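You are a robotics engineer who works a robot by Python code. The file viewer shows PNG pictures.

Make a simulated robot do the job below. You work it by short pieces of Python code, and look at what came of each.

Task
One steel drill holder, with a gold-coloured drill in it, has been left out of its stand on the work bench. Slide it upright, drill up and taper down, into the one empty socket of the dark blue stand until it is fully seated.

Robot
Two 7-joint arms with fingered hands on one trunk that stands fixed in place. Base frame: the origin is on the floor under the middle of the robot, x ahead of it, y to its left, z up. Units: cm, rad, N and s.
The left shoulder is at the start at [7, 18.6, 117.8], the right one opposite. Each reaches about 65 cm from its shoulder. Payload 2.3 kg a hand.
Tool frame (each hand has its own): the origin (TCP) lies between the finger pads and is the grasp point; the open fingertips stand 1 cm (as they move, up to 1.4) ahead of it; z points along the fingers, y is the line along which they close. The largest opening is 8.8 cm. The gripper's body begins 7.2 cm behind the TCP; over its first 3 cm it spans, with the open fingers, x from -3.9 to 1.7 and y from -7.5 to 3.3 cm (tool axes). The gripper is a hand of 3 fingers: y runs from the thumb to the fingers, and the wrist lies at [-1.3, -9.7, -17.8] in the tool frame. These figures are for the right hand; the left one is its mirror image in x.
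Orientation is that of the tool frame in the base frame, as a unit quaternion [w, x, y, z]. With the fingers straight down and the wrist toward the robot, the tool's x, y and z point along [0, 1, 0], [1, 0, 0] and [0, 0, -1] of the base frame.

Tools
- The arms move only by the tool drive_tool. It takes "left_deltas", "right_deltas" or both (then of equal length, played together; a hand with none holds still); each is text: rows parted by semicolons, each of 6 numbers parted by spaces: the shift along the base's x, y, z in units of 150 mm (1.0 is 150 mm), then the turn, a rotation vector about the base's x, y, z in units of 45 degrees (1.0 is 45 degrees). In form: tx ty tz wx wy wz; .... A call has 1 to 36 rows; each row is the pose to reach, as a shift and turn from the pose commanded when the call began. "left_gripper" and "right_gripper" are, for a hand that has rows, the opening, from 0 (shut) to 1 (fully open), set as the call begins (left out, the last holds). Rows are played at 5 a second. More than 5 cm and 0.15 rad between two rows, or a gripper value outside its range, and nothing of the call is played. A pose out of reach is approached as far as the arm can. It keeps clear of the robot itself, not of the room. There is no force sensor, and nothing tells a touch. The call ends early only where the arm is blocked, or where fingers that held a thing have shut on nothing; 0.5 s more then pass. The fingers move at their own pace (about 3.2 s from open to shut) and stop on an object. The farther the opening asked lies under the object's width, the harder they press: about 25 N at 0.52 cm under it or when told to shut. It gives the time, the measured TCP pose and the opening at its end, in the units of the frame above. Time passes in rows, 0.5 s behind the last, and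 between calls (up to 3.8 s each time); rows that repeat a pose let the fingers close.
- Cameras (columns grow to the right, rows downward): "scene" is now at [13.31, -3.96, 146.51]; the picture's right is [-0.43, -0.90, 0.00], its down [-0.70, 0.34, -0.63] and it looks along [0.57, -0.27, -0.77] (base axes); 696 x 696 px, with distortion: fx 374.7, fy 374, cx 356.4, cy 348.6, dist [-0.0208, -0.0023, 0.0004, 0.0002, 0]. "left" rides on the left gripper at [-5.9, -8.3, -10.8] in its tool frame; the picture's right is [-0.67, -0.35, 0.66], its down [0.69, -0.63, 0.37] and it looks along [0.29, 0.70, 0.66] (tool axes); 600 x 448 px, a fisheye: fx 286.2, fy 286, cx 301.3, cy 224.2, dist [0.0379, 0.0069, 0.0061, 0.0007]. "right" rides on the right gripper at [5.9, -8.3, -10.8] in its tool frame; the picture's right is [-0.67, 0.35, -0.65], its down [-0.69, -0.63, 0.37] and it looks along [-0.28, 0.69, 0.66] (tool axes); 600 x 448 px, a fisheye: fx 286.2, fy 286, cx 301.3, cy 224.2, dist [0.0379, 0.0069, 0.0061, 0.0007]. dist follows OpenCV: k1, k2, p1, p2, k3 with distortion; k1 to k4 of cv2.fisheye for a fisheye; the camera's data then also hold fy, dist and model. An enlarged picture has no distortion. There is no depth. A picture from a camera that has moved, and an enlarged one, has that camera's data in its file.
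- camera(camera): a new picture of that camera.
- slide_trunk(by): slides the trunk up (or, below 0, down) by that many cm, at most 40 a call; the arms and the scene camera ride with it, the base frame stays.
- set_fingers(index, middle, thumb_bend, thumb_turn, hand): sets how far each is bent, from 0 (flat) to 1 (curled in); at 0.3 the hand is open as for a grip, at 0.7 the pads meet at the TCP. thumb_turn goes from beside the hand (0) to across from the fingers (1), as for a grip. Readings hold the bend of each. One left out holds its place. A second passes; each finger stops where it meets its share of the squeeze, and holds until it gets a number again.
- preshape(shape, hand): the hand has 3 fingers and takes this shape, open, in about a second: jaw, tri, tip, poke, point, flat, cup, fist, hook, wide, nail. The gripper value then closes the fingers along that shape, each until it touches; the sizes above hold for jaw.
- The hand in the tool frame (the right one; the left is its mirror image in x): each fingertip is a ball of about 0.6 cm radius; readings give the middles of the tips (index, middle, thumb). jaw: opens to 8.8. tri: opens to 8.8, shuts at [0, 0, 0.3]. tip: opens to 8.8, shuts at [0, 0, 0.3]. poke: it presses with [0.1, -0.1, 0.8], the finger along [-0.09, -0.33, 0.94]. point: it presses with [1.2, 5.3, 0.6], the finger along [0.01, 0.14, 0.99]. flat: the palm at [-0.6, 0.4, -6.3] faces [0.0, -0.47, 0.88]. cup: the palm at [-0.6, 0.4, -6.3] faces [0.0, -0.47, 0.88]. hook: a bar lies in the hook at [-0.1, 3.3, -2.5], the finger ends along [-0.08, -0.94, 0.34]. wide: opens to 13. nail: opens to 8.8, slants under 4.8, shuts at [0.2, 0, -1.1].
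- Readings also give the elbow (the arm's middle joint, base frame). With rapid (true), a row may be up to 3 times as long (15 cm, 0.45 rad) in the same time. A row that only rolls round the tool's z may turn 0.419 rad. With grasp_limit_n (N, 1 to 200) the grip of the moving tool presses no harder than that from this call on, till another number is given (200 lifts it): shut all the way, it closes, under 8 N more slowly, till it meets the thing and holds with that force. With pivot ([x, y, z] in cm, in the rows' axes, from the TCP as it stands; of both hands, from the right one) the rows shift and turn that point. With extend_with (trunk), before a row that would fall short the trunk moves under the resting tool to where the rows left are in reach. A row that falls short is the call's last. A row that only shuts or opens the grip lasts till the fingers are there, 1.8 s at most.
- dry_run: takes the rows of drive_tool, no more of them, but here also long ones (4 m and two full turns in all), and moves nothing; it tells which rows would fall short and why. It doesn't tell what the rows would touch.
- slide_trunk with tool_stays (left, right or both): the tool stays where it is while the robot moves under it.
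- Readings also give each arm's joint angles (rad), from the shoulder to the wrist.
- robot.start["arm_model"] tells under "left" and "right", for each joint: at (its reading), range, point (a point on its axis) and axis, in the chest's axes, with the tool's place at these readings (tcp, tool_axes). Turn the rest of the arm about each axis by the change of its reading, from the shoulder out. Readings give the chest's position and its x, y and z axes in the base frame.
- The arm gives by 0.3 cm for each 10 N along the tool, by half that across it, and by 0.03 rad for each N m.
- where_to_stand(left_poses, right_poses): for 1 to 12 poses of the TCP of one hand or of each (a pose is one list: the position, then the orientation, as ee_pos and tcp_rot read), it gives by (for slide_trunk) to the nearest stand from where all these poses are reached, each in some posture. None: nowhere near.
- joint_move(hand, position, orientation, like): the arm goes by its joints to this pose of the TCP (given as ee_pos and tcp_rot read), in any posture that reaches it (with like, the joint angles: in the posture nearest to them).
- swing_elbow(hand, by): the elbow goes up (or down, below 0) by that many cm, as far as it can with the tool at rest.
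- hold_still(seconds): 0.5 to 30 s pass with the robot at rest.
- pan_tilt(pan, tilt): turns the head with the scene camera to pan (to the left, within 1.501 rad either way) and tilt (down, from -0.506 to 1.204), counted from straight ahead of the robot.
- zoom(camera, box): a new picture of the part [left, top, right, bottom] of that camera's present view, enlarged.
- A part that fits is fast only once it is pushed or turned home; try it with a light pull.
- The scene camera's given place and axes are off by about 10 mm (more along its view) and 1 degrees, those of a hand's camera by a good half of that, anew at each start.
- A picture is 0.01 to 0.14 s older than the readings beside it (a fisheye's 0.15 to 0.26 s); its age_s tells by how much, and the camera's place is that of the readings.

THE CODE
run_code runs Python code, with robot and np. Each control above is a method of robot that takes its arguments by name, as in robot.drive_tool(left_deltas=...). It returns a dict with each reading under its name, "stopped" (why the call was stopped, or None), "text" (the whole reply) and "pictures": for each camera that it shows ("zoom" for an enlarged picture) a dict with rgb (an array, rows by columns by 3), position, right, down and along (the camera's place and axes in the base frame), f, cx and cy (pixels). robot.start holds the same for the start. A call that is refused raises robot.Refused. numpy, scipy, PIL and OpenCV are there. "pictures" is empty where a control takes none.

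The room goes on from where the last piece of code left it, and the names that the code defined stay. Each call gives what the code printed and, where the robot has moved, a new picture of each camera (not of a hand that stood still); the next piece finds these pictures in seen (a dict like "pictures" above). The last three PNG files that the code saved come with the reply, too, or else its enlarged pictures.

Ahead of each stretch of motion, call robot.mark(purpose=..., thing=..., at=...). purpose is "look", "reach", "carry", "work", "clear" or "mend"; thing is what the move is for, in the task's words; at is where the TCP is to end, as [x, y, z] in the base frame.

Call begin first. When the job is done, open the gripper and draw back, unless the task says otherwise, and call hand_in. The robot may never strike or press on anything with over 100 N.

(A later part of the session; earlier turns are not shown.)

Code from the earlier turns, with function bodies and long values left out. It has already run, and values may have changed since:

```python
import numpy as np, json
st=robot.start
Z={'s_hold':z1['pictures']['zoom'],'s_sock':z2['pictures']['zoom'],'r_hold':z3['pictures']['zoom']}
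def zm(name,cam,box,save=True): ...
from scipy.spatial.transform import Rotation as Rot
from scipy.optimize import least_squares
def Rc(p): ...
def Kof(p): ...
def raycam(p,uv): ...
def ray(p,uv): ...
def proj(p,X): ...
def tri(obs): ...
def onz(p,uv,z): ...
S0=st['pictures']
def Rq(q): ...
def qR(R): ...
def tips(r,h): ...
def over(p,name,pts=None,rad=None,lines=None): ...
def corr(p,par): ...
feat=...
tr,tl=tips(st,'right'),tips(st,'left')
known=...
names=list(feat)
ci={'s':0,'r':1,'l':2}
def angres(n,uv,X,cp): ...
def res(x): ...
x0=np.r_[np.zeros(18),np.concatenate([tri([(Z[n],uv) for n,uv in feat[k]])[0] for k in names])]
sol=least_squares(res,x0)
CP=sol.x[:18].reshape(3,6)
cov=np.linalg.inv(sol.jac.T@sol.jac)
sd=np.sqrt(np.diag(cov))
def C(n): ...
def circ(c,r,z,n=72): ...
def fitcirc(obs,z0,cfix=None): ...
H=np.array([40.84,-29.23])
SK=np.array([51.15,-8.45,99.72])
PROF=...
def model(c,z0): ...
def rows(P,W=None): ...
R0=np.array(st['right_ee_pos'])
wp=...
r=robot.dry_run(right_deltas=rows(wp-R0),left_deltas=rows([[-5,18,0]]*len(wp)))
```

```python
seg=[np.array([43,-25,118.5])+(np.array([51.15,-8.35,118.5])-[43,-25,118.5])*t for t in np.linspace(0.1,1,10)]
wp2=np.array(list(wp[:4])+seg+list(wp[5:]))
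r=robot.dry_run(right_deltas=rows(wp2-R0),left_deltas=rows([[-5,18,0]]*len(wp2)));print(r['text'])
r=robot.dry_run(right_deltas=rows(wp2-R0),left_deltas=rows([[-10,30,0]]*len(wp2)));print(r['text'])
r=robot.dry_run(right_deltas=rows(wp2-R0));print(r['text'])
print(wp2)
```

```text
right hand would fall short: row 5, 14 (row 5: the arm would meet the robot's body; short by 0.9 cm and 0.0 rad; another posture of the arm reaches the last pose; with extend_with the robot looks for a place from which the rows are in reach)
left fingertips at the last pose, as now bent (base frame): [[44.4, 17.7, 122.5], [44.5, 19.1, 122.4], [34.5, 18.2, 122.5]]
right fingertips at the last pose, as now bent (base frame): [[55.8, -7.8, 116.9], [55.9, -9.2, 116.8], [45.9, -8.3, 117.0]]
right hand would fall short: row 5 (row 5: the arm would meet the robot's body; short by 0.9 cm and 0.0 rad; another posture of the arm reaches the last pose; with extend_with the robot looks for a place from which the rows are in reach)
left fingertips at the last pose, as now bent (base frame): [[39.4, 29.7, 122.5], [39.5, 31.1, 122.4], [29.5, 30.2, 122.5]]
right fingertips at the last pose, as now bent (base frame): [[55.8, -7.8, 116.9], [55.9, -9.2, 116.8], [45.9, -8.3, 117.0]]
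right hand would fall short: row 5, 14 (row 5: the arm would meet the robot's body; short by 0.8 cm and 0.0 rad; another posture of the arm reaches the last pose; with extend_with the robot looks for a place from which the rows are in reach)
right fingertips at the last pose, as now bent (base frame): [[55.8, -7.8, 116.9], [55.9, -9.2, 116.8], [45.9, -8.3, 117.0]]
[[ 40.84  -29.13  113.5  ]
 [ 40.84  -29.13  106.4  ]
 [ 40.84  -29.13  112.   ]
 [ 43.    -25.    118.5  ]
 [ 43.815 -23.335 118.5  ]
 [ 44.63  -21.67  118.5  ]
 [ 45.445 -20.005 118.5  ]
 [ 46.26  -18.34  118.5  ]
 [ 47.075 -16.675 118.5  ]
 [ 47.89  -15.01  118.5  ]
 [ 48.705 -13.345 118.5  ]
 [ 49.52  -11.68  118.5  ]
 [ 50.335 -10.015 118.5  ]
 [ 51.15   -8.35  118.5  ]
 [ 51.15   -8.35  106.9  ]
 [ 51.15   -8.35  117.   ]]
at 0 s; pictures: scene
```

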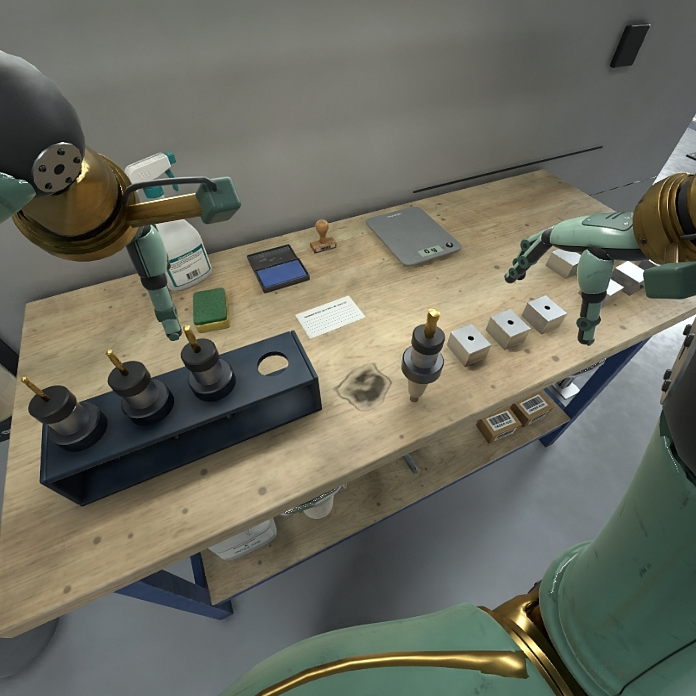

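```python
for L in [[-5,18,0],[-5,22,0],[-8,22,0],[-8,26,0],[-10,30,0],[-14,34,-2]]:
    r=robot.dry_run(right_deltas=rows(wp2-R0),left_deltas=rows([L]*len(wp2)));print(L,r['text'].split('\n')[0])
print(robot.where_to_stand(right_poses=[list(map(float,p))+[0,0.7071,0.7071,0] for p in wp])['text'])
# same path at lower height and farther out, to see whether the left hand is the cause
for dz in [-6,-12]:
    w=wp2.copy();w[3:14,2]+=dz
    r=robot.dry_run(right_deltas=rows(w-R0));print(dz,r['text'].split('\n')[0])
am=st['arm_model']
def fk(h,q,chest=None):
    m=am[h];R=np.eye(3);t=np.zeros(3);pts=[]
    for i in range(7):
        p=np.array(m['point'][i]);a=np.array(m['axis'][i]);a=a/np.linalg.norm(a)
        pts.append(R@p+t);Ri=Rot.from_rotvec(a*(q[i]-m['at'][i])).as_matrix()
        t=t+R@(p-Ri@p);R=R@Ri
    c=np.array(st['chest position']) if chest is None else chest
    return R@np.array(m['tcp'])+t+c,R@np.array(m['tool_axes']).T,np.array(pts)+c
def ik(h,p,Rt,q0):
    rg=np.array(am[h]['range'])
    def f(q):
        a,b,_=fk(h,q);return np.r_[a-p,30*Rot.from_matrix(b@Rt.T).as_rotvec(),0.3*(q-q0)]
    s=least_squares(f,np.clip(q0,rg[:,0]+1e-4,rg[:,1]-1e-4),bounds=(rg[:,0],rg[:,1]));return s.x,np.abs(s.fun[:6]).max()
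RD=Rq([0,0.70711,0.70711,0]);q=np.array(am['right']['at'])
for p in wp2:
    q,e=ik('right',p,RD,q);print(p,q,round(e,2),fk('right',q)[2][3])
```

```text
[-5, 18, 0] right hand would fall short: row 5, 14 (row 5: the arm would meet the robot's body; short by 0.9 cm and 0.0 rad; another posture of the arm reaches the last pose; with extend_with the robot looks for a place from which the rows are in reach)
[-5, 22, 0] right hand would fall short: row 5 (row 5: the arm would meet the robot's body; short by 0.9 cm and 0.0 rad; another posture of the arm reaches the last pose; with extend_with the robot looks for a place from which the rows are in reach)
[-8, 22, 0] right hand would fall short: row 5 (row 5: the arm would meet the robot's body; short by 0.9 cm and 0.0 rad; another posture of the arm reaches the last pose; with extend_with the robot looks for a place from which the rows are in reach)
[-8, 26, 0] right hand would fall short: row 5, 14 (row 5: the arm would meet the robot's body; short by 0.8 cm and 0.0 rad; another posture of the arm reaches the last pose; with extend_with the robot looks for a place from which the rows are in reach)
[-10, 30, 0] right hand would fall short: row 5 (row 5: the arm would meet the robot's body; short by 0.9 cm and 0.0 rad; another posture of the arm reaches the last pose; with extend_with the robot looks for a place from which the rows are in reach)
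[-14, 34, -2] right hand would fall short: row 6 (row 6: the arm would meet the robot's body; short by 1.9 cm and 0.0 rad; another posture of the arm reaches the last pose; with extend_with the robot looks for a place from which the rows are in reach)
by: 10.0
-6 right hand would fall short: row 4 (row 4: the arm would meet the robot's body; short by 0.8 cm and 0.0 rad; another posture of the arm reaches the last pose; with extend_with the robot looks for a place from which the rows are in reach)
-12 right hand would fall short: row 9 (row 9: the arm would meet the robot's body; short by 0.5 cm and 0.0 rad; another posture of the arm reaches the last pose; with extend_with the robot looks for a place from which the rows are in reach)
[ 40.84 -29.13 113.5 ] [ 2.657 -0.269 -0.856  1.86   1.248 -0.925 -1.322] 0.0 [ 18.769 -14.158 137.13 ]
[ 40.84 -29.13 106.4 ] [ 2.532 -0.207 -0.76   2.005  1.558 -0.778 -1.658] 0.0 [ 21.321 -15.417 135.592]
[ 40.84 -29.13 112.  ] [ 2.605 -0.286 -0.876  1.899  1.34  -0.929 -1.4  ] 0.0 [ 19.693 -13.797 136.445]
[ 43.  -25.  118.5] [ 2.662 -0.401 -0.883  1.668  1.155 -1.074 -1.013] 0.0 [ 18.282 -11.257 136.526]
[ 43.815 -23.335 118.5  ] [ 2.698 -0.401 -0.782  1.646  1.092 -1.013 -0.922] 0.0 [ 17.727 -11.112 136.793]
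[ 44.63 -21.67 118.5 ] [ 2.721 -0.401 -0.693  1.618  1.033 -0.964 -0.83 ] 0.0 [ 17.401 -10.973 136.919]
[ 45.445 -20.005 118.5  ] [ 2.732 -0.401 -0.616  1.582  0.973 -0.926 -0.735] 0.0 [ 17.262 -10.842 136.941]
[ 46.26 -18.34 118.5 ] [ 2.734 -0.401 -0.546  1.539  0.912 -0.896 -0.638] 0.0 [ 17.286 -10.719 136.878]
[ 47.075 -16.675 118.5  ] [ 2.728 -0.401 -0.483  1.488  0.848 -0.875 -0.539] 0.0 [ 17.456 -10.604 136.737]
[ 47.89 -15.01 118.5 ] [ 2.713 -0.401 -0.427  1.428  0.781 -0.863 -0.438] 0.0 [ 17.76  -10.497 136.519]
[ 48.705 -13.345 118.5  ] [ 2.691 -0.401 -0.376  1.36   0.712 -0.858 -0.335] 0.0 [ 18.194 -10.399 136.219]
[ 49.52 -11.68 118.5 ] [ 2.661 -0.401 -0.331  1.281  0.64  -0.863 -0.233] 0.0 [ 18.756 -10.309 135.824]
[ 50.335 -10.015 118.5  ] [ 2.622 -0.401 -0.291  1.191  0.567 -0.878 -0.131] 0.0 [ 19.449 -10.229 135.313]
[ 51.15  -8.35 118.5 ] [ 2.574 -0.401 -0.256  1.085  0.492 -0.905 -0.031] 0.0 [ 20.284 -10.16  134.652]
[ 51.15  -8.35 106.9 ] [ 2.469 -0.401 -0.096  1.432  0.487 -0.423 -0.082] 0.0 [ 21.929  -9.827 133.023]
[ 51.15  -8.35 117.  ] [ 2.583 -0.378 -0.179  1.154  0.42  -0.821 -0.003] 0.0 [ 20.229 -10.503 134.863]
at 0 s; pictures: scene
```

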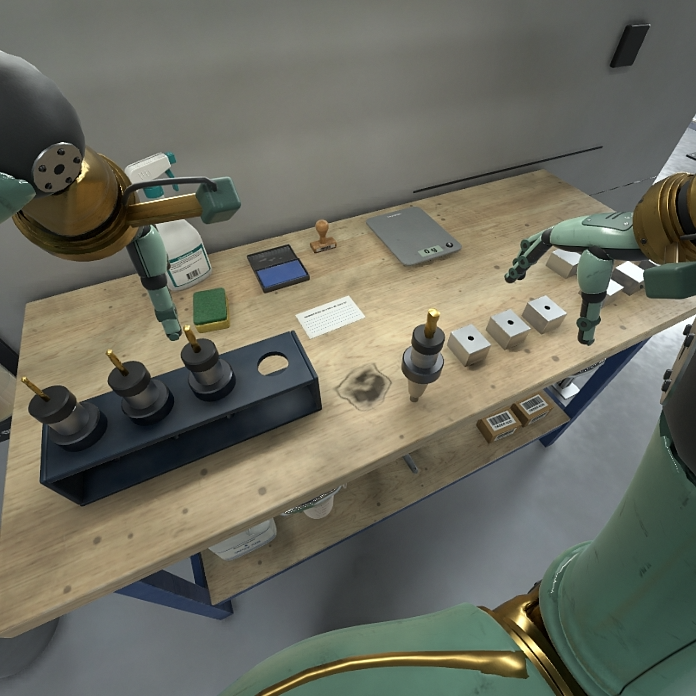

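```python
def ike(h,p,Rt,q0,ez,chest=None):
    rg=np.array(am[h]['range'])
    def f(q):
        a,b,pts=fk(h,q,chest);return np.r_[a-p,30*Rot.from_matrix(b@Rt.T).as_rotvec(),0.01*(q-q0),3*(q[1]-ez)]
    s=least_squares(f,np.clip(q0,rg[:,0]+1e-4,rg[:,1]-1e-4),bounds=(rg[:,0],rg[:,1]));return s.x,np.abs(s.fun[:6]).max()
def Rz(a): return Rot.from_rotvec([0,0,np.radians(a)]).as_matrix()
for yaw in [0,30]:
  for p in [wp[1],wp[4],wp[5]]:
    q=np.array(am['right']['at']);print('yaw',yaw,p)
    for j2 in [-0.3,-0.1,0.1,0.3,0.6,0.9]:
        q,e=ike('right',p,Rz(yaw)@RD,q,j2);print('   ',q,round(e,2),fk('right',q)[2][3])
for y1,y2 in [(0,30),(15,45),(30,30),(30,60),(-20,-20)]:
    W=np.zeros((len(wp2),3));W[:3,2]=y1;W[3:14,2]=np.linspace(y1,y2,13)[2:];W[14:,2]=y2
    r=robot.dry_run(right_deltas=rows(wp2-R0,np.radians(W)),left_deltas=rows([[-6,22,0]]*len(wp2)));print(y1,y2,r['text'].split('\n')[0])
```

```text
yaw 0 [ 40.84 -29.13 106.4 ]
    [ 2.429 -0.3   -0.884  2.005  1.638 -0.924 -1.653] 0.0 [ 22.7   -13.504 133.898]
    [ 2.624 -0.1   -0.645  2.005  1.463 -0.628 -1.645] 0.0 [ 19.882 -17.654 136.904]
    [ 2.749  0.1   -0.475  2.005  1.214 -0.381 -1.525] 0.0 [ 17.505 -21.891 138.064]
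    [ 2.836  0.3   -0.336  2.006  0.584 -0.193 -1.009] 0.0 [ 15.517 -26.046 137.891]
    [ 2.919  0.6   -0.149  2.006 -1.039 -0.292  0.453] 0.0 [ 13.309 -31.765 135.634]
    [ 2.937  0.9    0.055  2.006 -1.443 -0.599  0.694] 0.0 [ 12.124 -36.417 131.469]
yaw 0 [ 51.15  -8.35 118.5 ]
    [ 2.591 -0.3   -0.07   1.085  0.232 -0.866  0.103] 0.0 [ 20.364 -11.953 135.378]
    [ 2.57  -0.1    0.28   1.085 -0.297 -0.873  0.388] 0.0 [ 21.094 -15.644 135.811]
    [ 2.466  0.1    0.677  1.085 -0.835 -1.004  0.642] 0.0 [ 22.675 -19.412 134.689]
    [ 2.063  0.295  1.561  1.085 -1.673 -1.456  0.798] 0.0 [ 26.874 -23.016 128.587]
    [ 2.058  0.306  1.57   1.105 -1.681 -1.459  0.806] 0.1 [ 26.865 -23.283 128.491]
    [ 2.058  0.318  1.57   1.124 -1.682 -1.456  0.814] 0.19 [ 26.818 -23.537 128.464]
yaw 0 [ 51.15  -8.35 106.9 ]
    [ 2.473 -0.3    0.03   1.432  0.127 -0.389  0.182] 0.0 [ 22.304 -11.734 133.619]
    [ 2.442 -0.1    0.273  1.433 -0.596 -0.442  0.711] 0.0 [ 23.279 -15.661 133.861]
    [ 2.355  0.1    0.542  1.433 -1.114 -0.621  1.015] 0.0 [ 24.551 -19.669 132.707]
    [ 2.175  0.3    0.909  1.432 -1.506 -0.898  1.123] 0.0 [ 26.209 -23.599 129.504]
    [ 1.763  0.438  1.57   1.438 -1.956 -1.33   1.047] 0.05 [ 28.297 -26.214 122.095]
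    [ 1.762  0.446  1.57   1.449 -1.958 -1.329  1.05 ] 0.15 [ 28.239 -26.386 122.073]
yaw 30 [ 40.84 -29.13 106.4 ]
    [ 1.807 -0.29  -1.567  1.768  1.936 -1.843 -1.913] 0.0 [ 28.958 -14.253 123.217]
    [ 2.362 -0.1   -0.921  1.768  1.454 -1.228 -1.989] 0.0 [ 24.092 -18.105 133.263]
    [ 2.564  0.1   -0.664  1.769  1.182 -0.933 -1.903] 0.0 [ 20.829 -22.259 135.883]
    [ 2.694  0.3   -0.477  1.769  0.866 -0.714 -1.722] 0.0 [ 18.112 -26.334 136.461]
    [ 2.819  0.6   -0.242  1.769  0.186 -0.536 -1.211] 0.0 [ 14.964 -31.941 134.821]
    [ 2.869  0.9   -0.004  1.77  -0.569 -0.6   -0.613] 0.0 [ 13.009 -36.502 130.988]
yaw 30 [ 51.15  -8.35 118.5 ]
    [ 2.473 -0.3   -0.377  0.98   0.887 -1.084 -0.756] 0.0 [ 22.347 -12.612 133.932]
    [ 2.508 -0.1    0.034  0.981  0.382 -0.954 -0.549] 0.0 [ 22.28  -16.201 134.901]
    [ 2.46   0.1    0.443  0.981 -0.18  -0.931 -0.276] 0.0 [ 22.982 -19.867 134.369]
    [ 2.278  0.3    1.015  0.981 -0.866 -1.076  0.021] 0.0 [ 24.81  -23.461 131.598]
    [ 2.036  0.377  1.57   1.    -1.378 -1.303  0.15 ] 0.1 [ 26.756 -24.848 127.87 ]
    [ 2.036  0.39   1.57   1.023 -1.382 -1.298  0.16 ] 0.21 [ 26.682 -25.142 127.828]
yaw 30 [ 51.15  -8.35 106.9 ]
    [ 2.385 -0.3   -0.212  1.349  1.056 -0.673 -1.098] 0.0 [ 23.697 -12.268 132.38 ]
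    [ 2.401 -0.1    0.059  1.349  0.58  -0.514 -0.834] 0.0 [ 24.007 -16.146 133.171]
    [ 2.362  0.1    0.332  1.35  -0.087 -0.459 -0.376] 0.0 [ 24.573 -20.105 132.643]
    [ 2.252  0.3    0.658  1.35  -0.777 -0.564  0.081] 0.0 [ 25.424 -23.988 130.552]
    [ 1.753  0.532  1.569  1.352 -1.64  -1.08   0.345] 0.02 [ 27.549 -28.199 121.736]
    [ 1.752  0.54   1.57   1.364 -1.643 -1.078  0.35 ] 0.11 [ 27.473 -28.372 121.704]
0 30 every row is in reach
15 45 every row is in reach
30 30 every row is in reach
30 60 every row is in reach
-20 -20 right hand would fall short: row 2, 4, 5, 6, 7, 8, 9, 10, 11, 12, 13, 14, 15, 16 (row 2: the arm would meet the robot's body; short by 1.0 cm and 0.0 rad; the last pose is in reach with the trunk moved by 5.0 cm; with extend_with the robot looks for a place from which the rows are in reach)
at 0 s; pictures: scene
```

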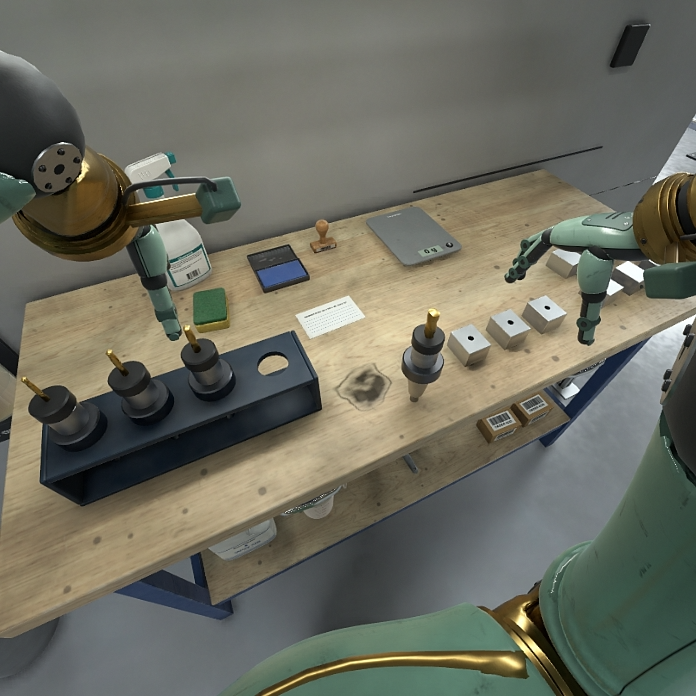

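```python
def mj(t): t=np.clip(t,0,1); return 10*t**3-15*t**4+6*t**5
def ss(t): t=np.clip(t,0,1); return 3*t**2-2*t**3
N=11;t=np.arange(1,N+1)/N
PRE=np.array([40.79,-29.14,113.0]);d=PRE-R0
P=np.c_[d[0]*ss(t/0.9),d[1]*ss(t/0.9),d[2]*ss((t-0.15)/0.85)]
W=np.c_[0*t,0*t,np.radians(30)*ss(t/0.95)]
PL=np.outer(ss(t),[-6,22,0])
print(robot.dry_run(right_deltas=rows(P,W),left_deltas=rows(PL))['text'])
robot.mark(purpose='reach',thing='steel drill holder',at=[40.79,-29.14,106.4])
r1=robot.drive_tool(right_deltas=rows(P,W),left_deltas=rows(PL));print(r1['text'])
```

```text
every row is in reach
left fingertips at the last pose, as now bent (base frame): [[43.4, 21.7, 122.5], [43.5, 23.1, 122.4], [33.5, 22.2, 122.5]]
right fingertips at the last pose, as now bent (base frame): [[44.6, -26.2, 112.9], [45.3, -27.4, 112.8], [36.2, -31.6, 113.0]]
clock: 3.4
left_ee_pos: [38.48, 22.08, 122.65]
left_tcp_rot: [-0.001, 0.707, 0.707, 0.0]
left_width: 8.73
left_shape: jaw
left_bend: [0.3, 0.3, 0.3, 0.97]
left_fingertips: [[-0.47, 4.85, 0.26], [0.88, 4.98, 0.38], [0.06, -4.96, 0.09]]
left_joint angles: [2.714, 0.949, 1.131, 1.772, 1.841, 1.492, -2.395]
left_elbow: [13.98, 35.94, 130.9]
right_ee_pos: [40.79, -29.15, 113.09]
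right_tcp_rot: [-0.001, 0.501, 0.866, -0.002]
right_width: 8.78
right_shape: jaw
right_bend: [0.3, 0.3, 0.3, 0.97]
right_fingertips: [[0.49, 4.89, 0.25], [-0.96, 5.03, 0.31], [0.0, -5.0, 0.14]]
right_joint angles: [2.608, -0.07, -0.871, 1.669, 1.168, -1.223, -1.738]
right_elbow: [20.21, -18.64, 136.72]
left joints allow a turn about the tool's z of: [0.524, -1.92]
right joints allow a turn about the tool's z of: [0.524, -1.222]
trunk travel left (down, up): [-73.6, 10.4]
chest position: [0.48, 0.01, 117.87]
chest axes: [[1.0, 0.0, -0.004], [0.0, 1.0, -0.0004], [0.004, 0.0004, 1.0]]
head pan, tilt: [-0.449, 0.881]
at 3 s; pictures: scene, right, left
```

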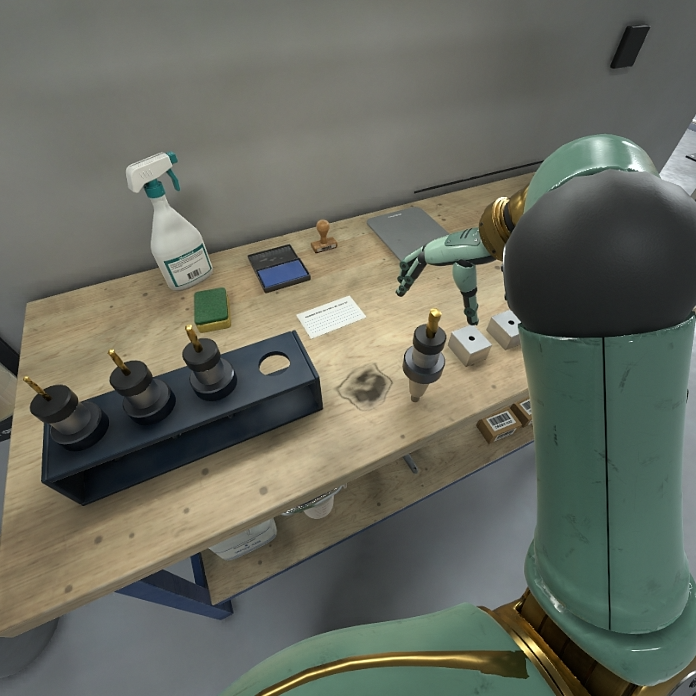

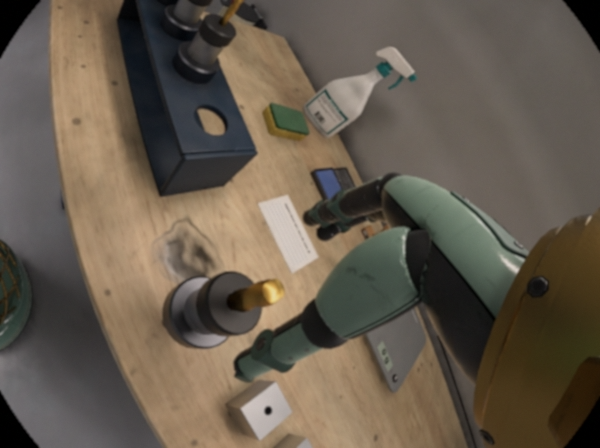

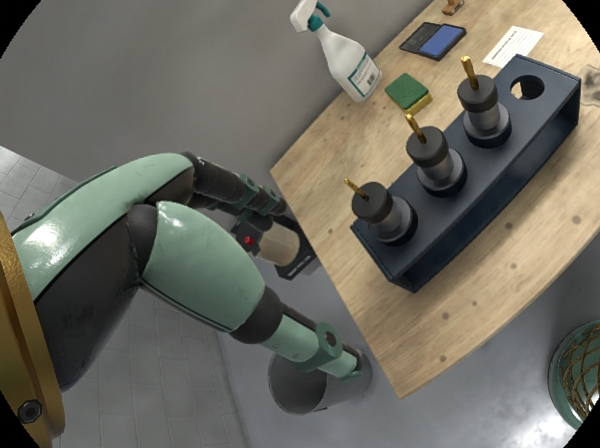

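```python
zm('r2_hold','right',[155,240,295,380],False);over(C('r2_hold'),'a',lines=model(H,90))
zm('s2_hold','scene',[360,260,510,410],False);over(C('s2_hold'),'b',tips(r1,'right'),0.6,lines=model(H,90))
zm('r2_sock','right',[150,85,270,205],False);over(C('r2_sock'),'c',lines=[circ(SK,2.43,SK[2])],pts=[sol.x[18+3*i:21+3*i] for i in range(4)])
```

```text
r2_hold {'f': 1004.4, 'cx': 618.4, 'cy': -55.8}
s2_hold {'f': 1727.7, 'cx': -16.2, 'cy': 411.4}
r2_sock {'f': 1166.8, 'cx': 728.1, 'cy': 674.4}
at 3 s; pictures: a.png, b.png, c.png
```

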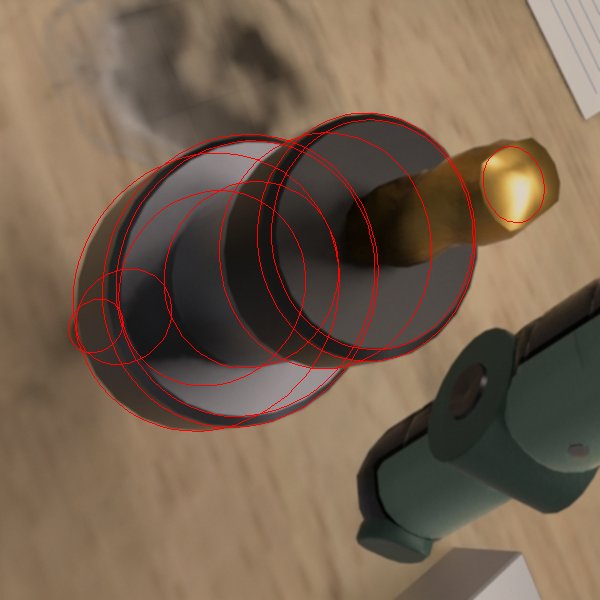

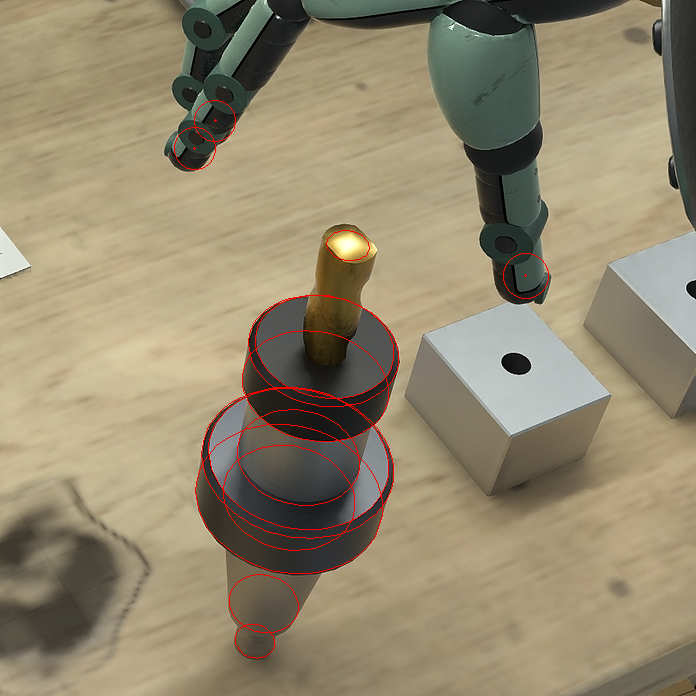

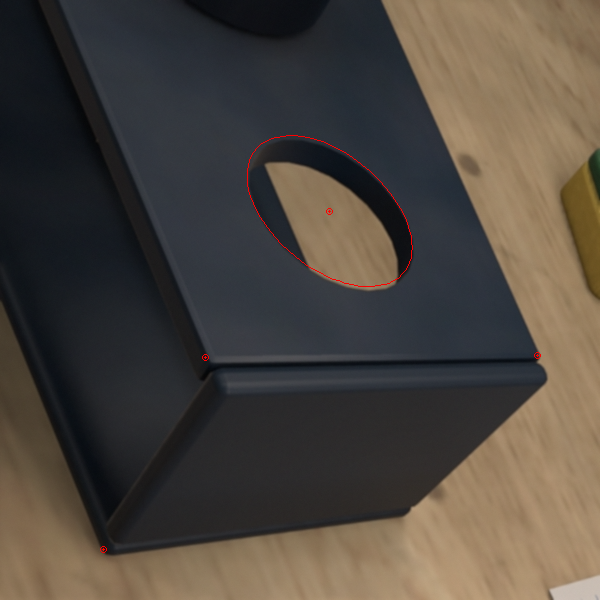

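```python
N=7;t=np.arange(1,N+1)/N
CMD=PRE.copy()
G=np.array([40.81,-29.15,106.4])
r2=robot.drive_tool(right_deltas=rows(np.outer(ss(t),G-CMD)),right_gripper=0.68);CMD=G.copy()
def show(r):
    for k in r:
        if k.startswith('right') or k in('stopped','clock','chest position'): print(k,r[k])
show(r2);print(tips(r2,'right'),np.linalg.norm(tips(r2,'right')[:,:2]-H,axis=1))
zm('r3_hold','right',[190,190,390,390],False);over(C('r3_hold'),'a',tips(r2,'right'),0.6,lines=model(H,90)[7:])
zm('s3_hold','scene',[370,275,510,415],False);over(C('s3_hold'),'b',tips(r2,'right'),0.6,lines=model(H,90)[7:])
```

```text
stopped None
clock 5.2
right_ee_pos [40.55, -29.16, 106.46]
right_tcp_rot [-0.001, 0.501, 0.866, -0.002]
right_width 6.13
right_shape jaw
right_bend [0.43, 0.43, 0.42, 0.99]
right_fingertips [[0.43, 3.65, 0.37], [-0.84, 3.65, 0.32], [-0.09, -3.65, 0.28]]
right_joint angles [2.513, -0.003, -0.778, 1.806, 1.302, -1.056, -1.965]
right_elbow [21.64, -20.05, 135.53]
right joints allow a turn about the tool's z of [0.698, -1.571]
chest position [0.49, -0.0, 117.85]
[[ 43.498 -26.969 106.074]
 [ 44.132 -28.07  106.124]
 [ 37.43  -31.058 106.196]] [3.49  3.49  3.869]
r3_hold {'f': 740.8, 'cx': 336.4, 'cy': 95.3}
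s3_hold {'f': 1852.0, 'cx': -66.8, 'cy': 366.1}
at 5 s; pictures: scene, right, a.png, b.png
```

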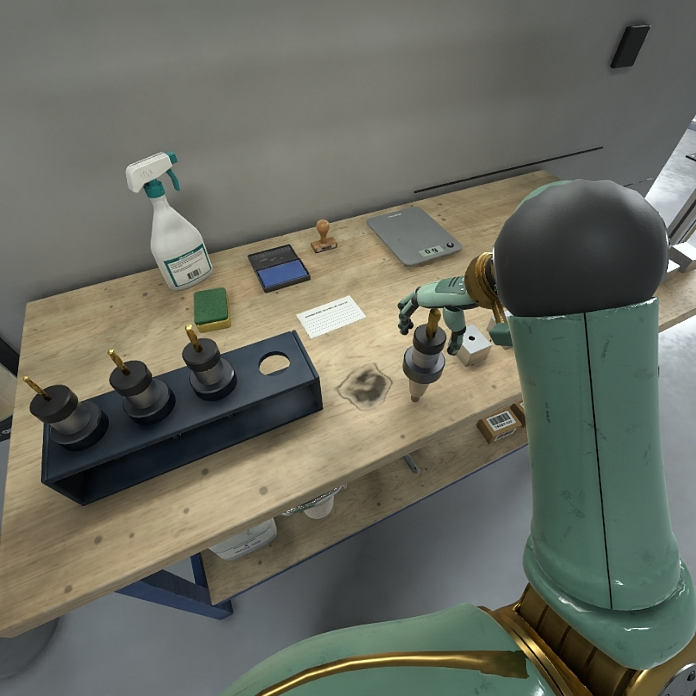

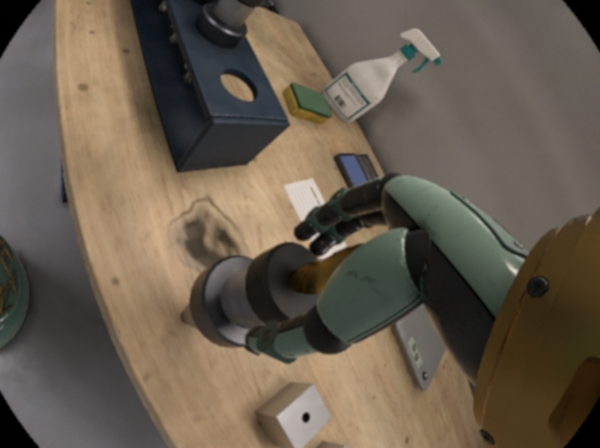

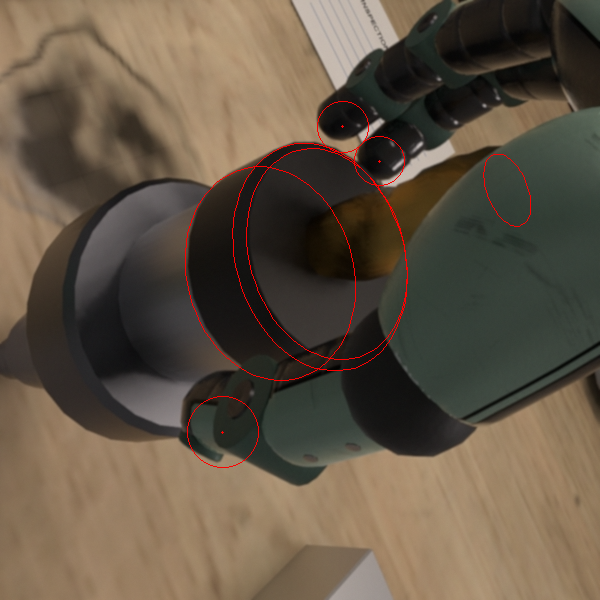

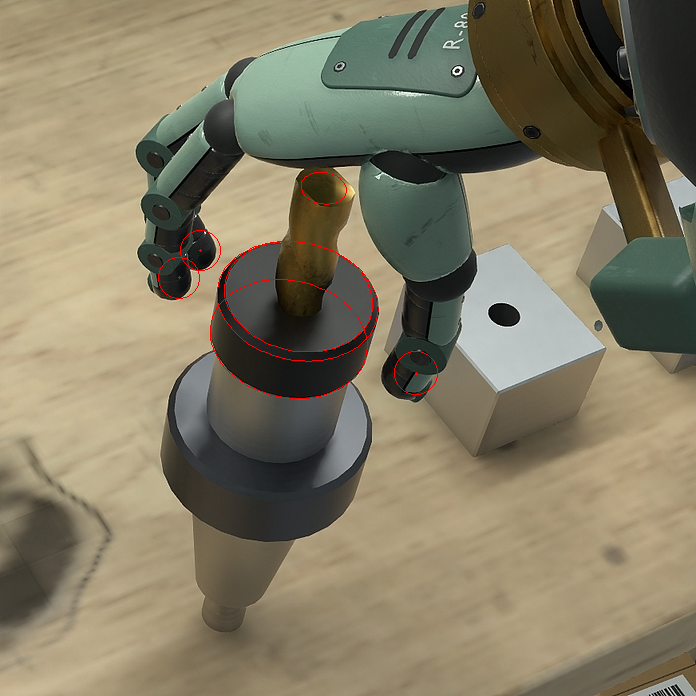

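```python
# tool pose now, from the hand camera's data
p0=S0['right'];Rt0=Rq(st['right_tcp_rot']);Rct=Rt0.T@Rc(p0);tct=Rt0.T@(p0['position']-R0)
def toolpose(p):
    Rt=Rc(p)@Rct.T;return p['position']-Rt@tct,Rt
pt,Rt=toolpose(Z['r3_hold']);print(pt,qR(Rt))
T=lambda X:(np.array(X)-pt)@Rt
for n,a,b in [('index',(345,116),(174,281)),('middle',(383,157),(197,251)),('thumb',(217,407),(404,378)),('thumb ball2',(403,372),(443,272)),('nut top',(325,253),(299,297))]:
    X,e=tri([(C('r3_hold'),a),(C('s3_hold'),b)]);print(n,X,e,T(X),np.linalg.norm(X[:2]-H))
print('holder in tool',T([*H,106.9]),T([*H,111.4]))
p=C('s3_hold')
for uv in [(410,165),(415,215),(360,200),(470,215),(355,195),(325,188),(330,166)]:
    o=T(p['position']);d=ray(p,uv)[0]@Rt;print(uv,o-d*o[0]/d[0],d)
zm('s3b','scene',[410,290,470,350]);zm('r3b','right',[280,180,470,370])
```

```text
[ 40.613 -28.911 106.566] [-0.001611907999228932, 0.502483304848073, 0.8645811200682496, -0.0027234028514887695]
index [ 43.42 -26.74 106.24] [0.08, 0.08] [0.497 3.516 0.304] 3.585596184736926
middle [ 44.19 -27.99 106.16] [0.05, 0.05] [-0.97   3.567  0.384] 3.572128217183695
thumb [ 37.46 -30.64 106.22] [0.03, 0.03] [ 0.058 -3.593  0.369] 3.662308015446
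thumb ball2 [ 37.   -30.34 111.2 ] [0.02, 0.02] [ 0.547 -3.875 -4.609] 3.9972115280530285
nut top [ 40.81 -29.26 106.74] [0.07, 0.07] [-0.401 -0.002 -0.174] 0.04242640687119446
holder in tool [-0.39   0.038 -0.334] [-0.389  0.009 -4.834]
(410, 165) [ 0.    -2.176 -6.998] [-0.713  0.191  0.674]
(415, 215) [ 0.    -2.644 -5.477] [-0.7    0.178  0.692]
(360, 200) [ 0.    -1.146 -5.168] [-0.693  0.206  0.691]
(470, 215) [ 0.    -3.98  -6.251] [-0.711  0.153  0.687]
(355, 195) [ 0.    -0.984 -5.26 ] [-0.693  0.209  0.69 ]
(325, 188) [ 0.    -0.152 -5.048] [-0.689  0.225  0.689]
(330, 166) [ 0.    -0.152 -5.851] [-0.696  0.227  0.681]
s3b {'f': 4323.0, 'cx': -618.2, 'cy': 679.5}
r3b {'f': 750.2, 'cx': 60.5, 'cy': 131.9}
at 5 s; pictures: s3b.png, r3b.png
```

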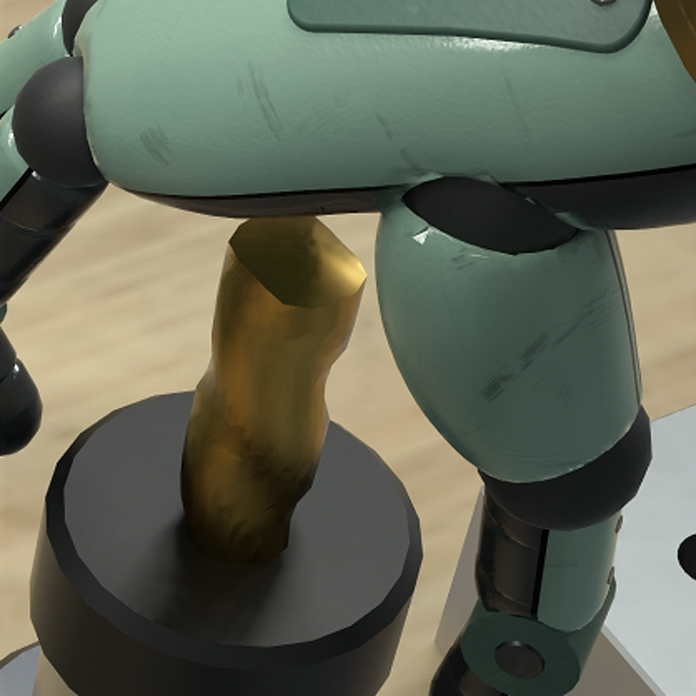

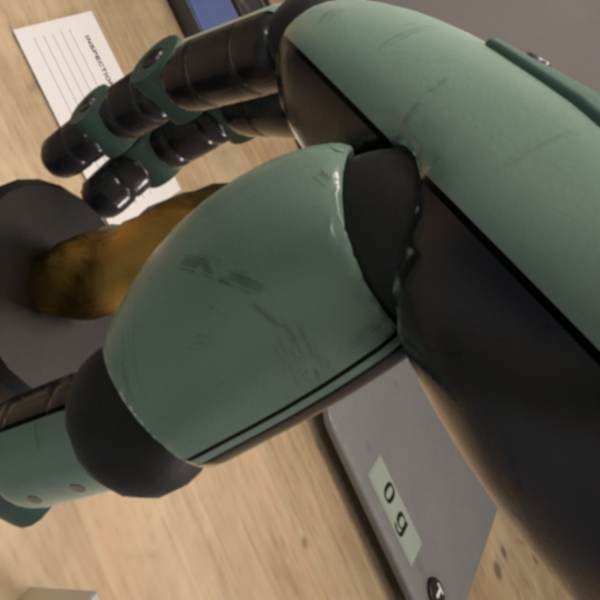

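```python
d=np.array([0.11,-0.2,-0.4])
r3=robot.drive_tool(right_deltas=rows([d]*6),right_gripper=0.0);CMD=CMD+d
show(r3)
zm('r4_hold','right',[175,190,375,390],False);zm('s4_hold','scene',[370,275,510,415],False)
pt,Rt=toolpose(Z['r4_hold']);print('now',pt,qR(Rt),'cmd',CMD)
tp=pt+(Rt@np.array(r3['right_fingertips']).T).T;print(tp)
over(C('r4_hold'),'a',tp,0.6,lines=model(H,90));over(C('s4_hold'),'b',tp,0.6,lines=model(H,90))
```

```text
stopped None
clock 6.9
right_ee_pos [40.76, -29.17, 106.08]
right_tcp_rot [-0.001, 0.501, 0.866, -0.002]
right_width 3.52
right_shape jaw
right_bend [0.53, 0.54, 0.55, 1.0]
right_fingertips [[0.54, 2.61, 0.28], [-0.98, 2.31, 0.34], [0.02, -2.62, 0.16]]
right_joint angles [2.501, 0.012, -0.773, 1.796, 1.306, -1.047, -1.974]
right_elbow [21.99, -20.41, 135.16]
right joints allow a turn about the tool's z of [0.698, -1.571]
chest position [0.51, -0.02, 117.85]
r4_hold {'f': 735.5, 'cx': 384.9, 'cy': 93.6}
s4_hold {'f': 1852.0, 'cx': -66.8, 'cy': 366.1}
now [ 40.801 -29.207 105.991] [-0.0006769632070789905, 0.5008006123548068, 0.8655572235429315, -0.0029968581078552753] cmd [ 40.92 -29.35 106.  ]
[[ 42.793 -27.439 105.695]
 [ 43.29  -28.906 105.639]
 [ 38.519 -30.496 105.846]]
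at 7 s; pictures: scene, right, a.png, b.png
```

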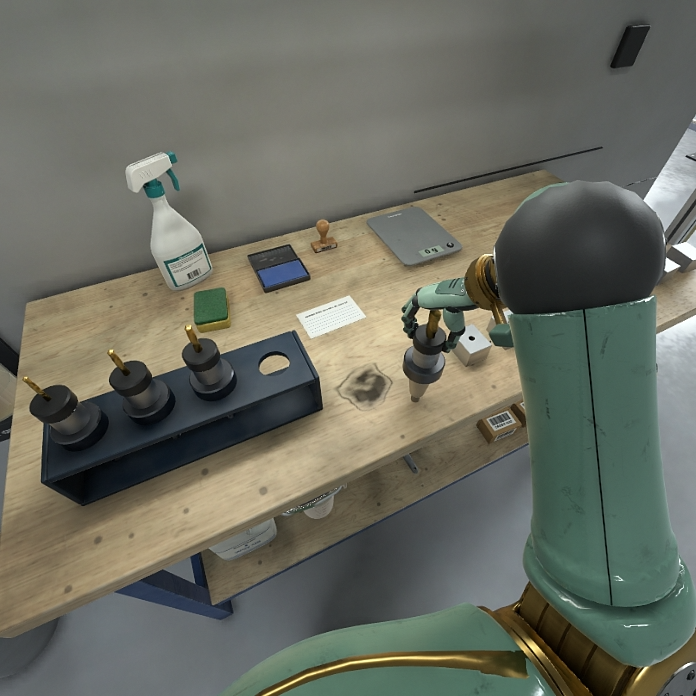

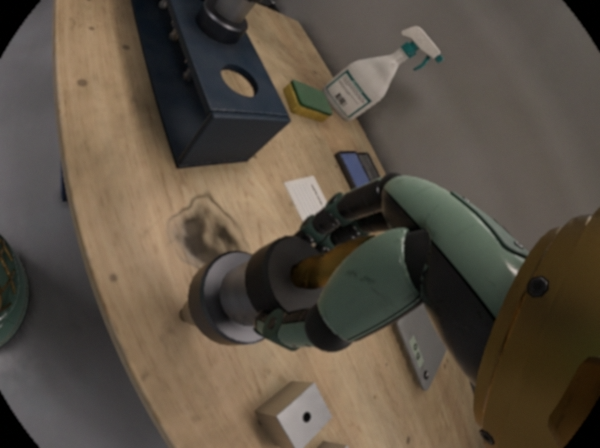

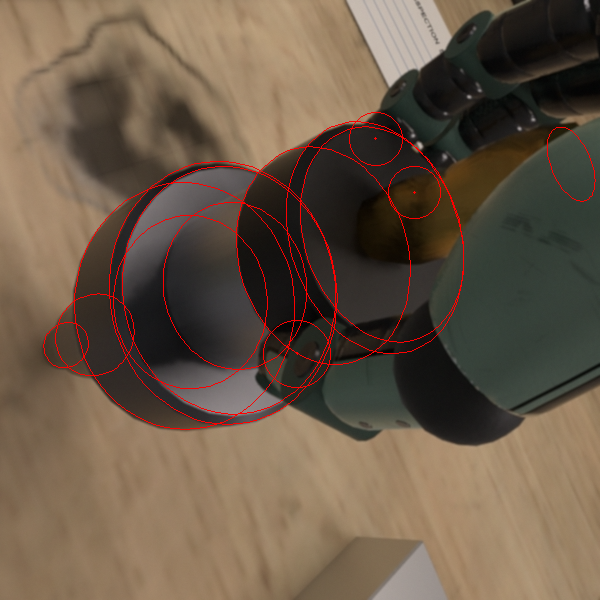

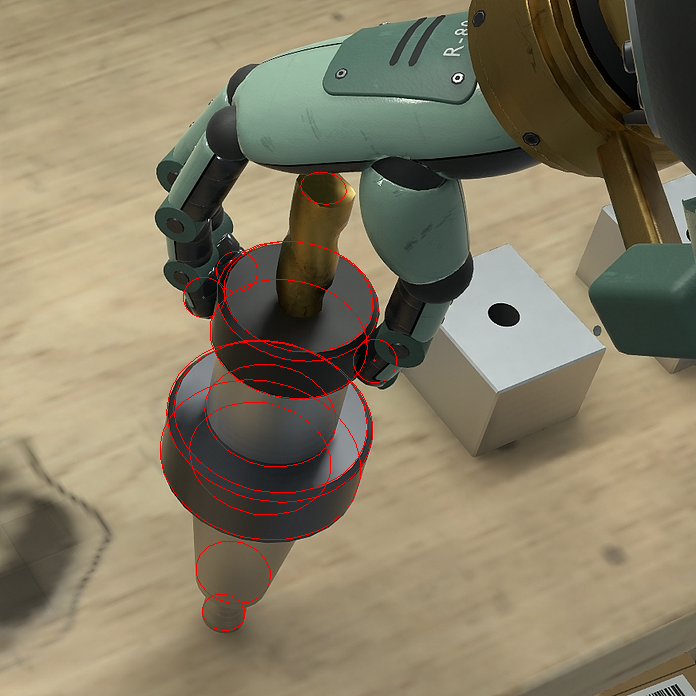

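```python
robot.mark(purpose='carry',thing='steel drill holder',at=[51.15,-8.45,106.6])
r4=robot.drive_tool(right_deltas=rows([[0,0,.25],[0,0,.65],[0,0,1.0]]));CMD=CMD+[0,0,1.0]
show(r4)
hin=(np.array([*H,90])-pt)@Rt; ax_in=np.array([0,0,1.])@Rt   # holder base and axis in the tool frame
def model3(b,a):
    a=a/np.linalg.norm(a);u=np.cross([0,1,0],a);u/=np.linalg.norm(u);v=np.cross(a,u);t=np.linspace(0,2*np.pi,73)
    return [b+a*h+r*(np.outer(np.cos(t),u)+np.outer(np.sin(t),v)) for r,h in PROF]
zm('r5_hold','right',[175,190,375,390],False);zm('s5_hold','scene',[370,275,510,415],False)
pt,Rt=toolpose(Z['r5_hold']);print('now',pt,qR(Rt),'cmd',CMD)
M=model3(pt+Rt@hin,Rt@ax_in)
over(C('r5_hold'),'a',lines=M);over(C('s5_hold'),'b',lines=M)
```

```text
stopped None
clock 8.6
right_ee_pos [40.62, -29.2, 107.03]
right_tcp_rot [-0.002, 0.502, 0.865, -0.002]
right_width 3.28
right_shape jaw
right_bend [0.53, 0.54, 0.55, 1.0]
right_fingertips [[0.54, 2.61, 0.28], [-0.98, 2.31, 0.34], [0.0, -2.63, 0.29]]
right_joint angles [2.536, -0.007, -0.787, 1.803, 1.279, -1.065, -1.944]
right_elbow [21.35, -20.25, 135.87]
right joints allow a turn about the tool's z of [0.524, -1.396]
chest position [0.78, -0.18, 117.75]
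r5_hold {'f': 735.5, 'cx': 384.9, 'cy': 93.6}
s5_hold {'f': 1852.0, 'cx': -66.8, 'cy': 366.1}
now [ 40.686 -29.139 107.058] [-0.0012476091127037413, 0.5022402639218819, 0.8647245334297105, -0.0021545421671192748] cmd [ 40.92 -29.35 107.  ]
at 9 s; pictures: scene, right, a.png, b.png
```

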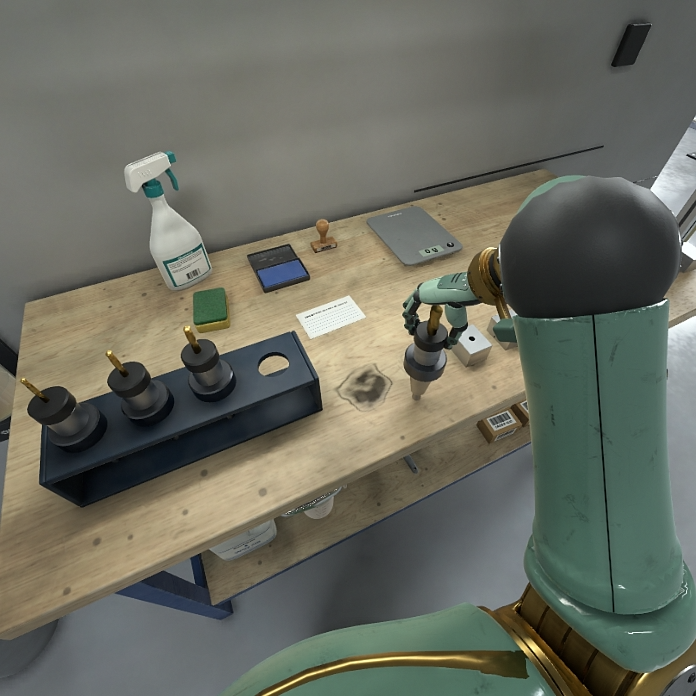

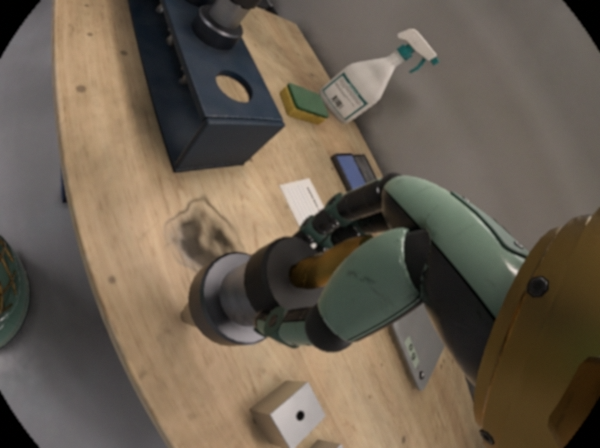

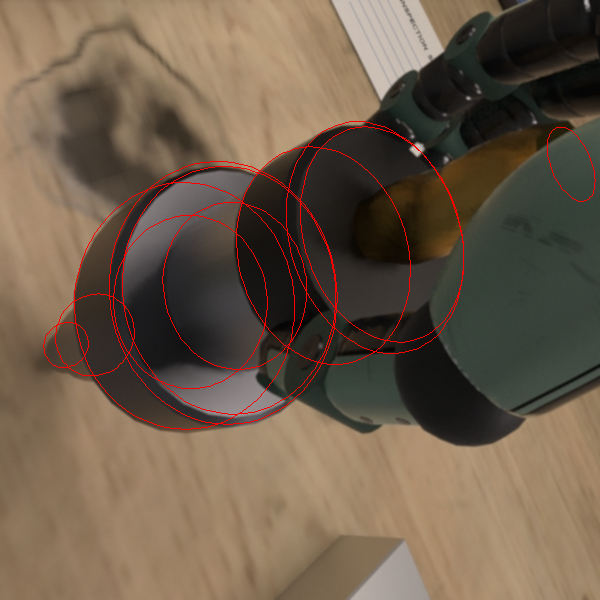

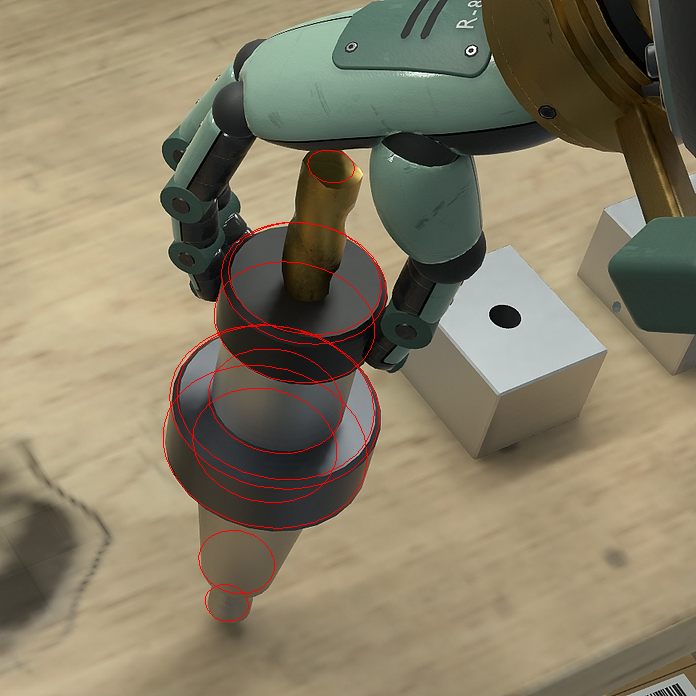

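```python
print(hin,ax_in)
N=18;t=np.arange(1,N+1)/N
A=np.array([51.2,-8.55,117.3]);d=A-CMD
s=ss((t-0.25)/0.72)
zz=(118.8-CMD[2])*ss(t/0.58)-(118.8-A[2])*ss((t-0.75)/0.25)
P=np.c_[d[0]*s,d[1]*s,zz];W=np.c_[0*t,0*t,np.radians(15)*s]
print(np.c_[P+CMD,(P+CMD)[:,2]-16.1])
dr=robot.dry_run(right_deltas=rows(P,W));print(dr['text'])
if dr['text'].startswith('every row'):
    r5=robot.drive_tool(right_deltas=rows(P,W));CMD=A.copy();show(r5)
```

```text
[-0.011  0.116 15.991] [-0.002 -0.006 -1.   ]
[[ 40.92  -29.35  107.304  91.204]
 [ 40.92  -29.35  108.133  92.033]
 [ 40.92  -29.35  109.363  93.263]
 [ 40.92  -29.35  110.869  94.769]
 [ 40.965 -29.26  112.527  96.427]
 [ 41.301 -28.579 114.213  98.113]
 [ 41.92  -27.327 115.801  99.701]
 [ 42.764 -25.618 117.168 101.068]
 [ 43.777 -23.568 118.188 102.088]
 [ 44.903 -21.291 118.739 102.639]
 [ 46.084 -18.902 118.8   102.7  ]
 [ 47.264 -16.515 118.8   102.7  ]
 [ 48.386 -14.245 118.8   102.7  ]
 [ 49.393 -12.206 118.749 102.649]
 [ 50.229 -10.514 118.411 102.311]
 [ 50.838  -9.282 117.926 101.826]
 [ 51.162  -8.627 117.489 101.389]
 [ 51.2    -8.55  117.3   101.2  ]]
every row is in reach
right fingertips at the last pose, as now bent (base frame): [[52.4, -6.4, 117.1], [53.3, -7.6, 117.1], [49.1, -10.4, 117.1]]
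stopped stopped in row 8 (right hand): the held thing left the tool; the commanded pose is now the measured one
clock 10.8
right_ee_pos [41.87, -26.15, 116.7]
right_tcp_rot [0.001, 0.484, 0.875, 0.0]
right_width 0.09
right_shape jaw
right_bend [0.67, 0.69, 0.72, 1.0]
right_fingertips [[0.48, 0.89, 0.4], [-0.93, 0.7, 0.32], [-0.03, -0.62, 0.31]]
right_joint angles [2.649, -0.133, -0.836, 1.564, 1.127, -1.293, -1.588]
right_elbow [19.34, -17.43, 137.39]
right joints allow a turn about the tool's z of [0.349, -1.047]
chest position [0.42, 0.1, 117.8]
at 11 s; pictures: scene, right
```

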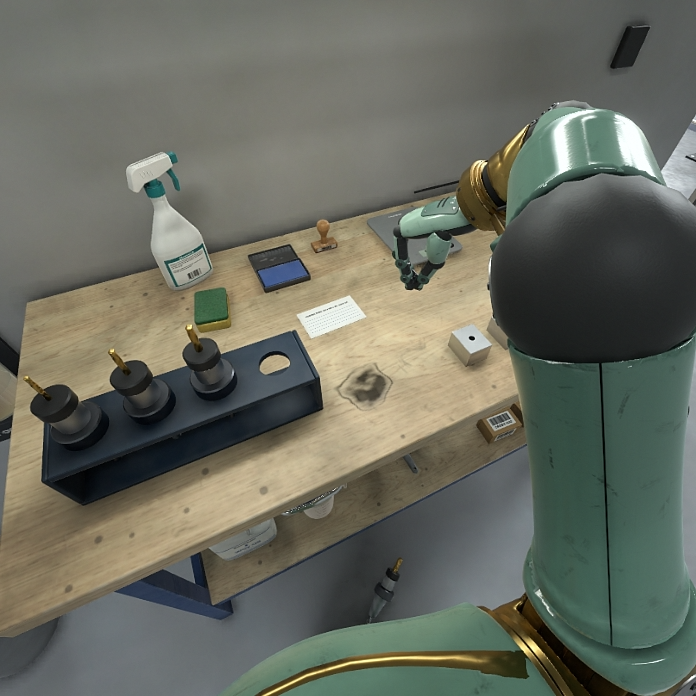

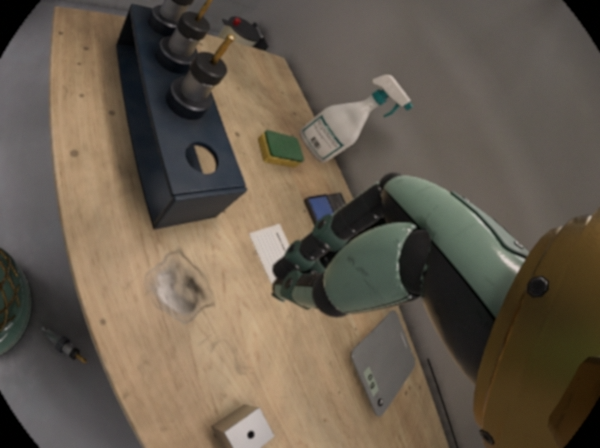

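```python
print(r5['text'])
zm('s6','scene',[345,540,435,630]);zm('r6','right',[20,300,110,390]);zm('r6b','right',[0,220,150,400])
for k,v in r5['pictures'].items(): print(k,v['age_s'])
```

```text
clock: 10.8
left_ee_pos: [38.59, 22.01, 122.55]
left_tcp_rot: [-0.002, 0.707, 0.707, 0.0]
left_width: 8.73
left_shape: jaw
left_bend: [0.3, 0.3, 0.3, 0.97]
left_fingertips: [[-0.47, 4.85, 0.26], [0.88, 4.98, 0.38], [0.06, -4.96, 0.09]]
left_joint angles: [2.716, 0.951, 1.133, 1.772, 1.841, 1.494, -2.395]
left_elbow: [14.2, 35.92, 131.07]
right_ee_pos: [41.87, -26.15, 116.7]
right_tcp_rot: [0.001, 0.484, 0.875, 0.0]
right_width: 0.09
right_shape: jaw
right_bend: [0.67, 0.69, 0.72, 1.0]
right_fingertips: [[0.48, 0.89, 0.4], [-0.93, 0.7, 0.32], [-0.03, -0.62, 0.31]]
right_joint angles: [2.649, -0.133, -0.836, 1.564, 1.127, -1.293, -1.588]
right_elbow: [19.34, -17.43, 137.39]
right joints allow a turn about the tool's z of: [0.349, -1.047]
trunk travel left (down, up): [-73.6, 10.4]
chest position: [0.42, 0.1, 117.8]
chest axes: [[1.0, 0.0, -0.0041], [0.0, 1.0, -0.0001], [0.0041, 0.0001, 1.0]]
head pan, tilt: [-0.449, 0.881]
stopped in row 8 (right hand): the held thing left the tool; the commanded pose is now the measured one
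s6 {'f': 2808.2, 'cx': 93.0, 'cy': -1444.6}
r6 {'f': 754.1, 'cx': 1195.1, 'cy': -170.8}
r6b {'f': 276.9, 'cx': 593.8, 'cy': 5.9}
at 11 s; pictures: s6.png, r6.png, r6b.png
```

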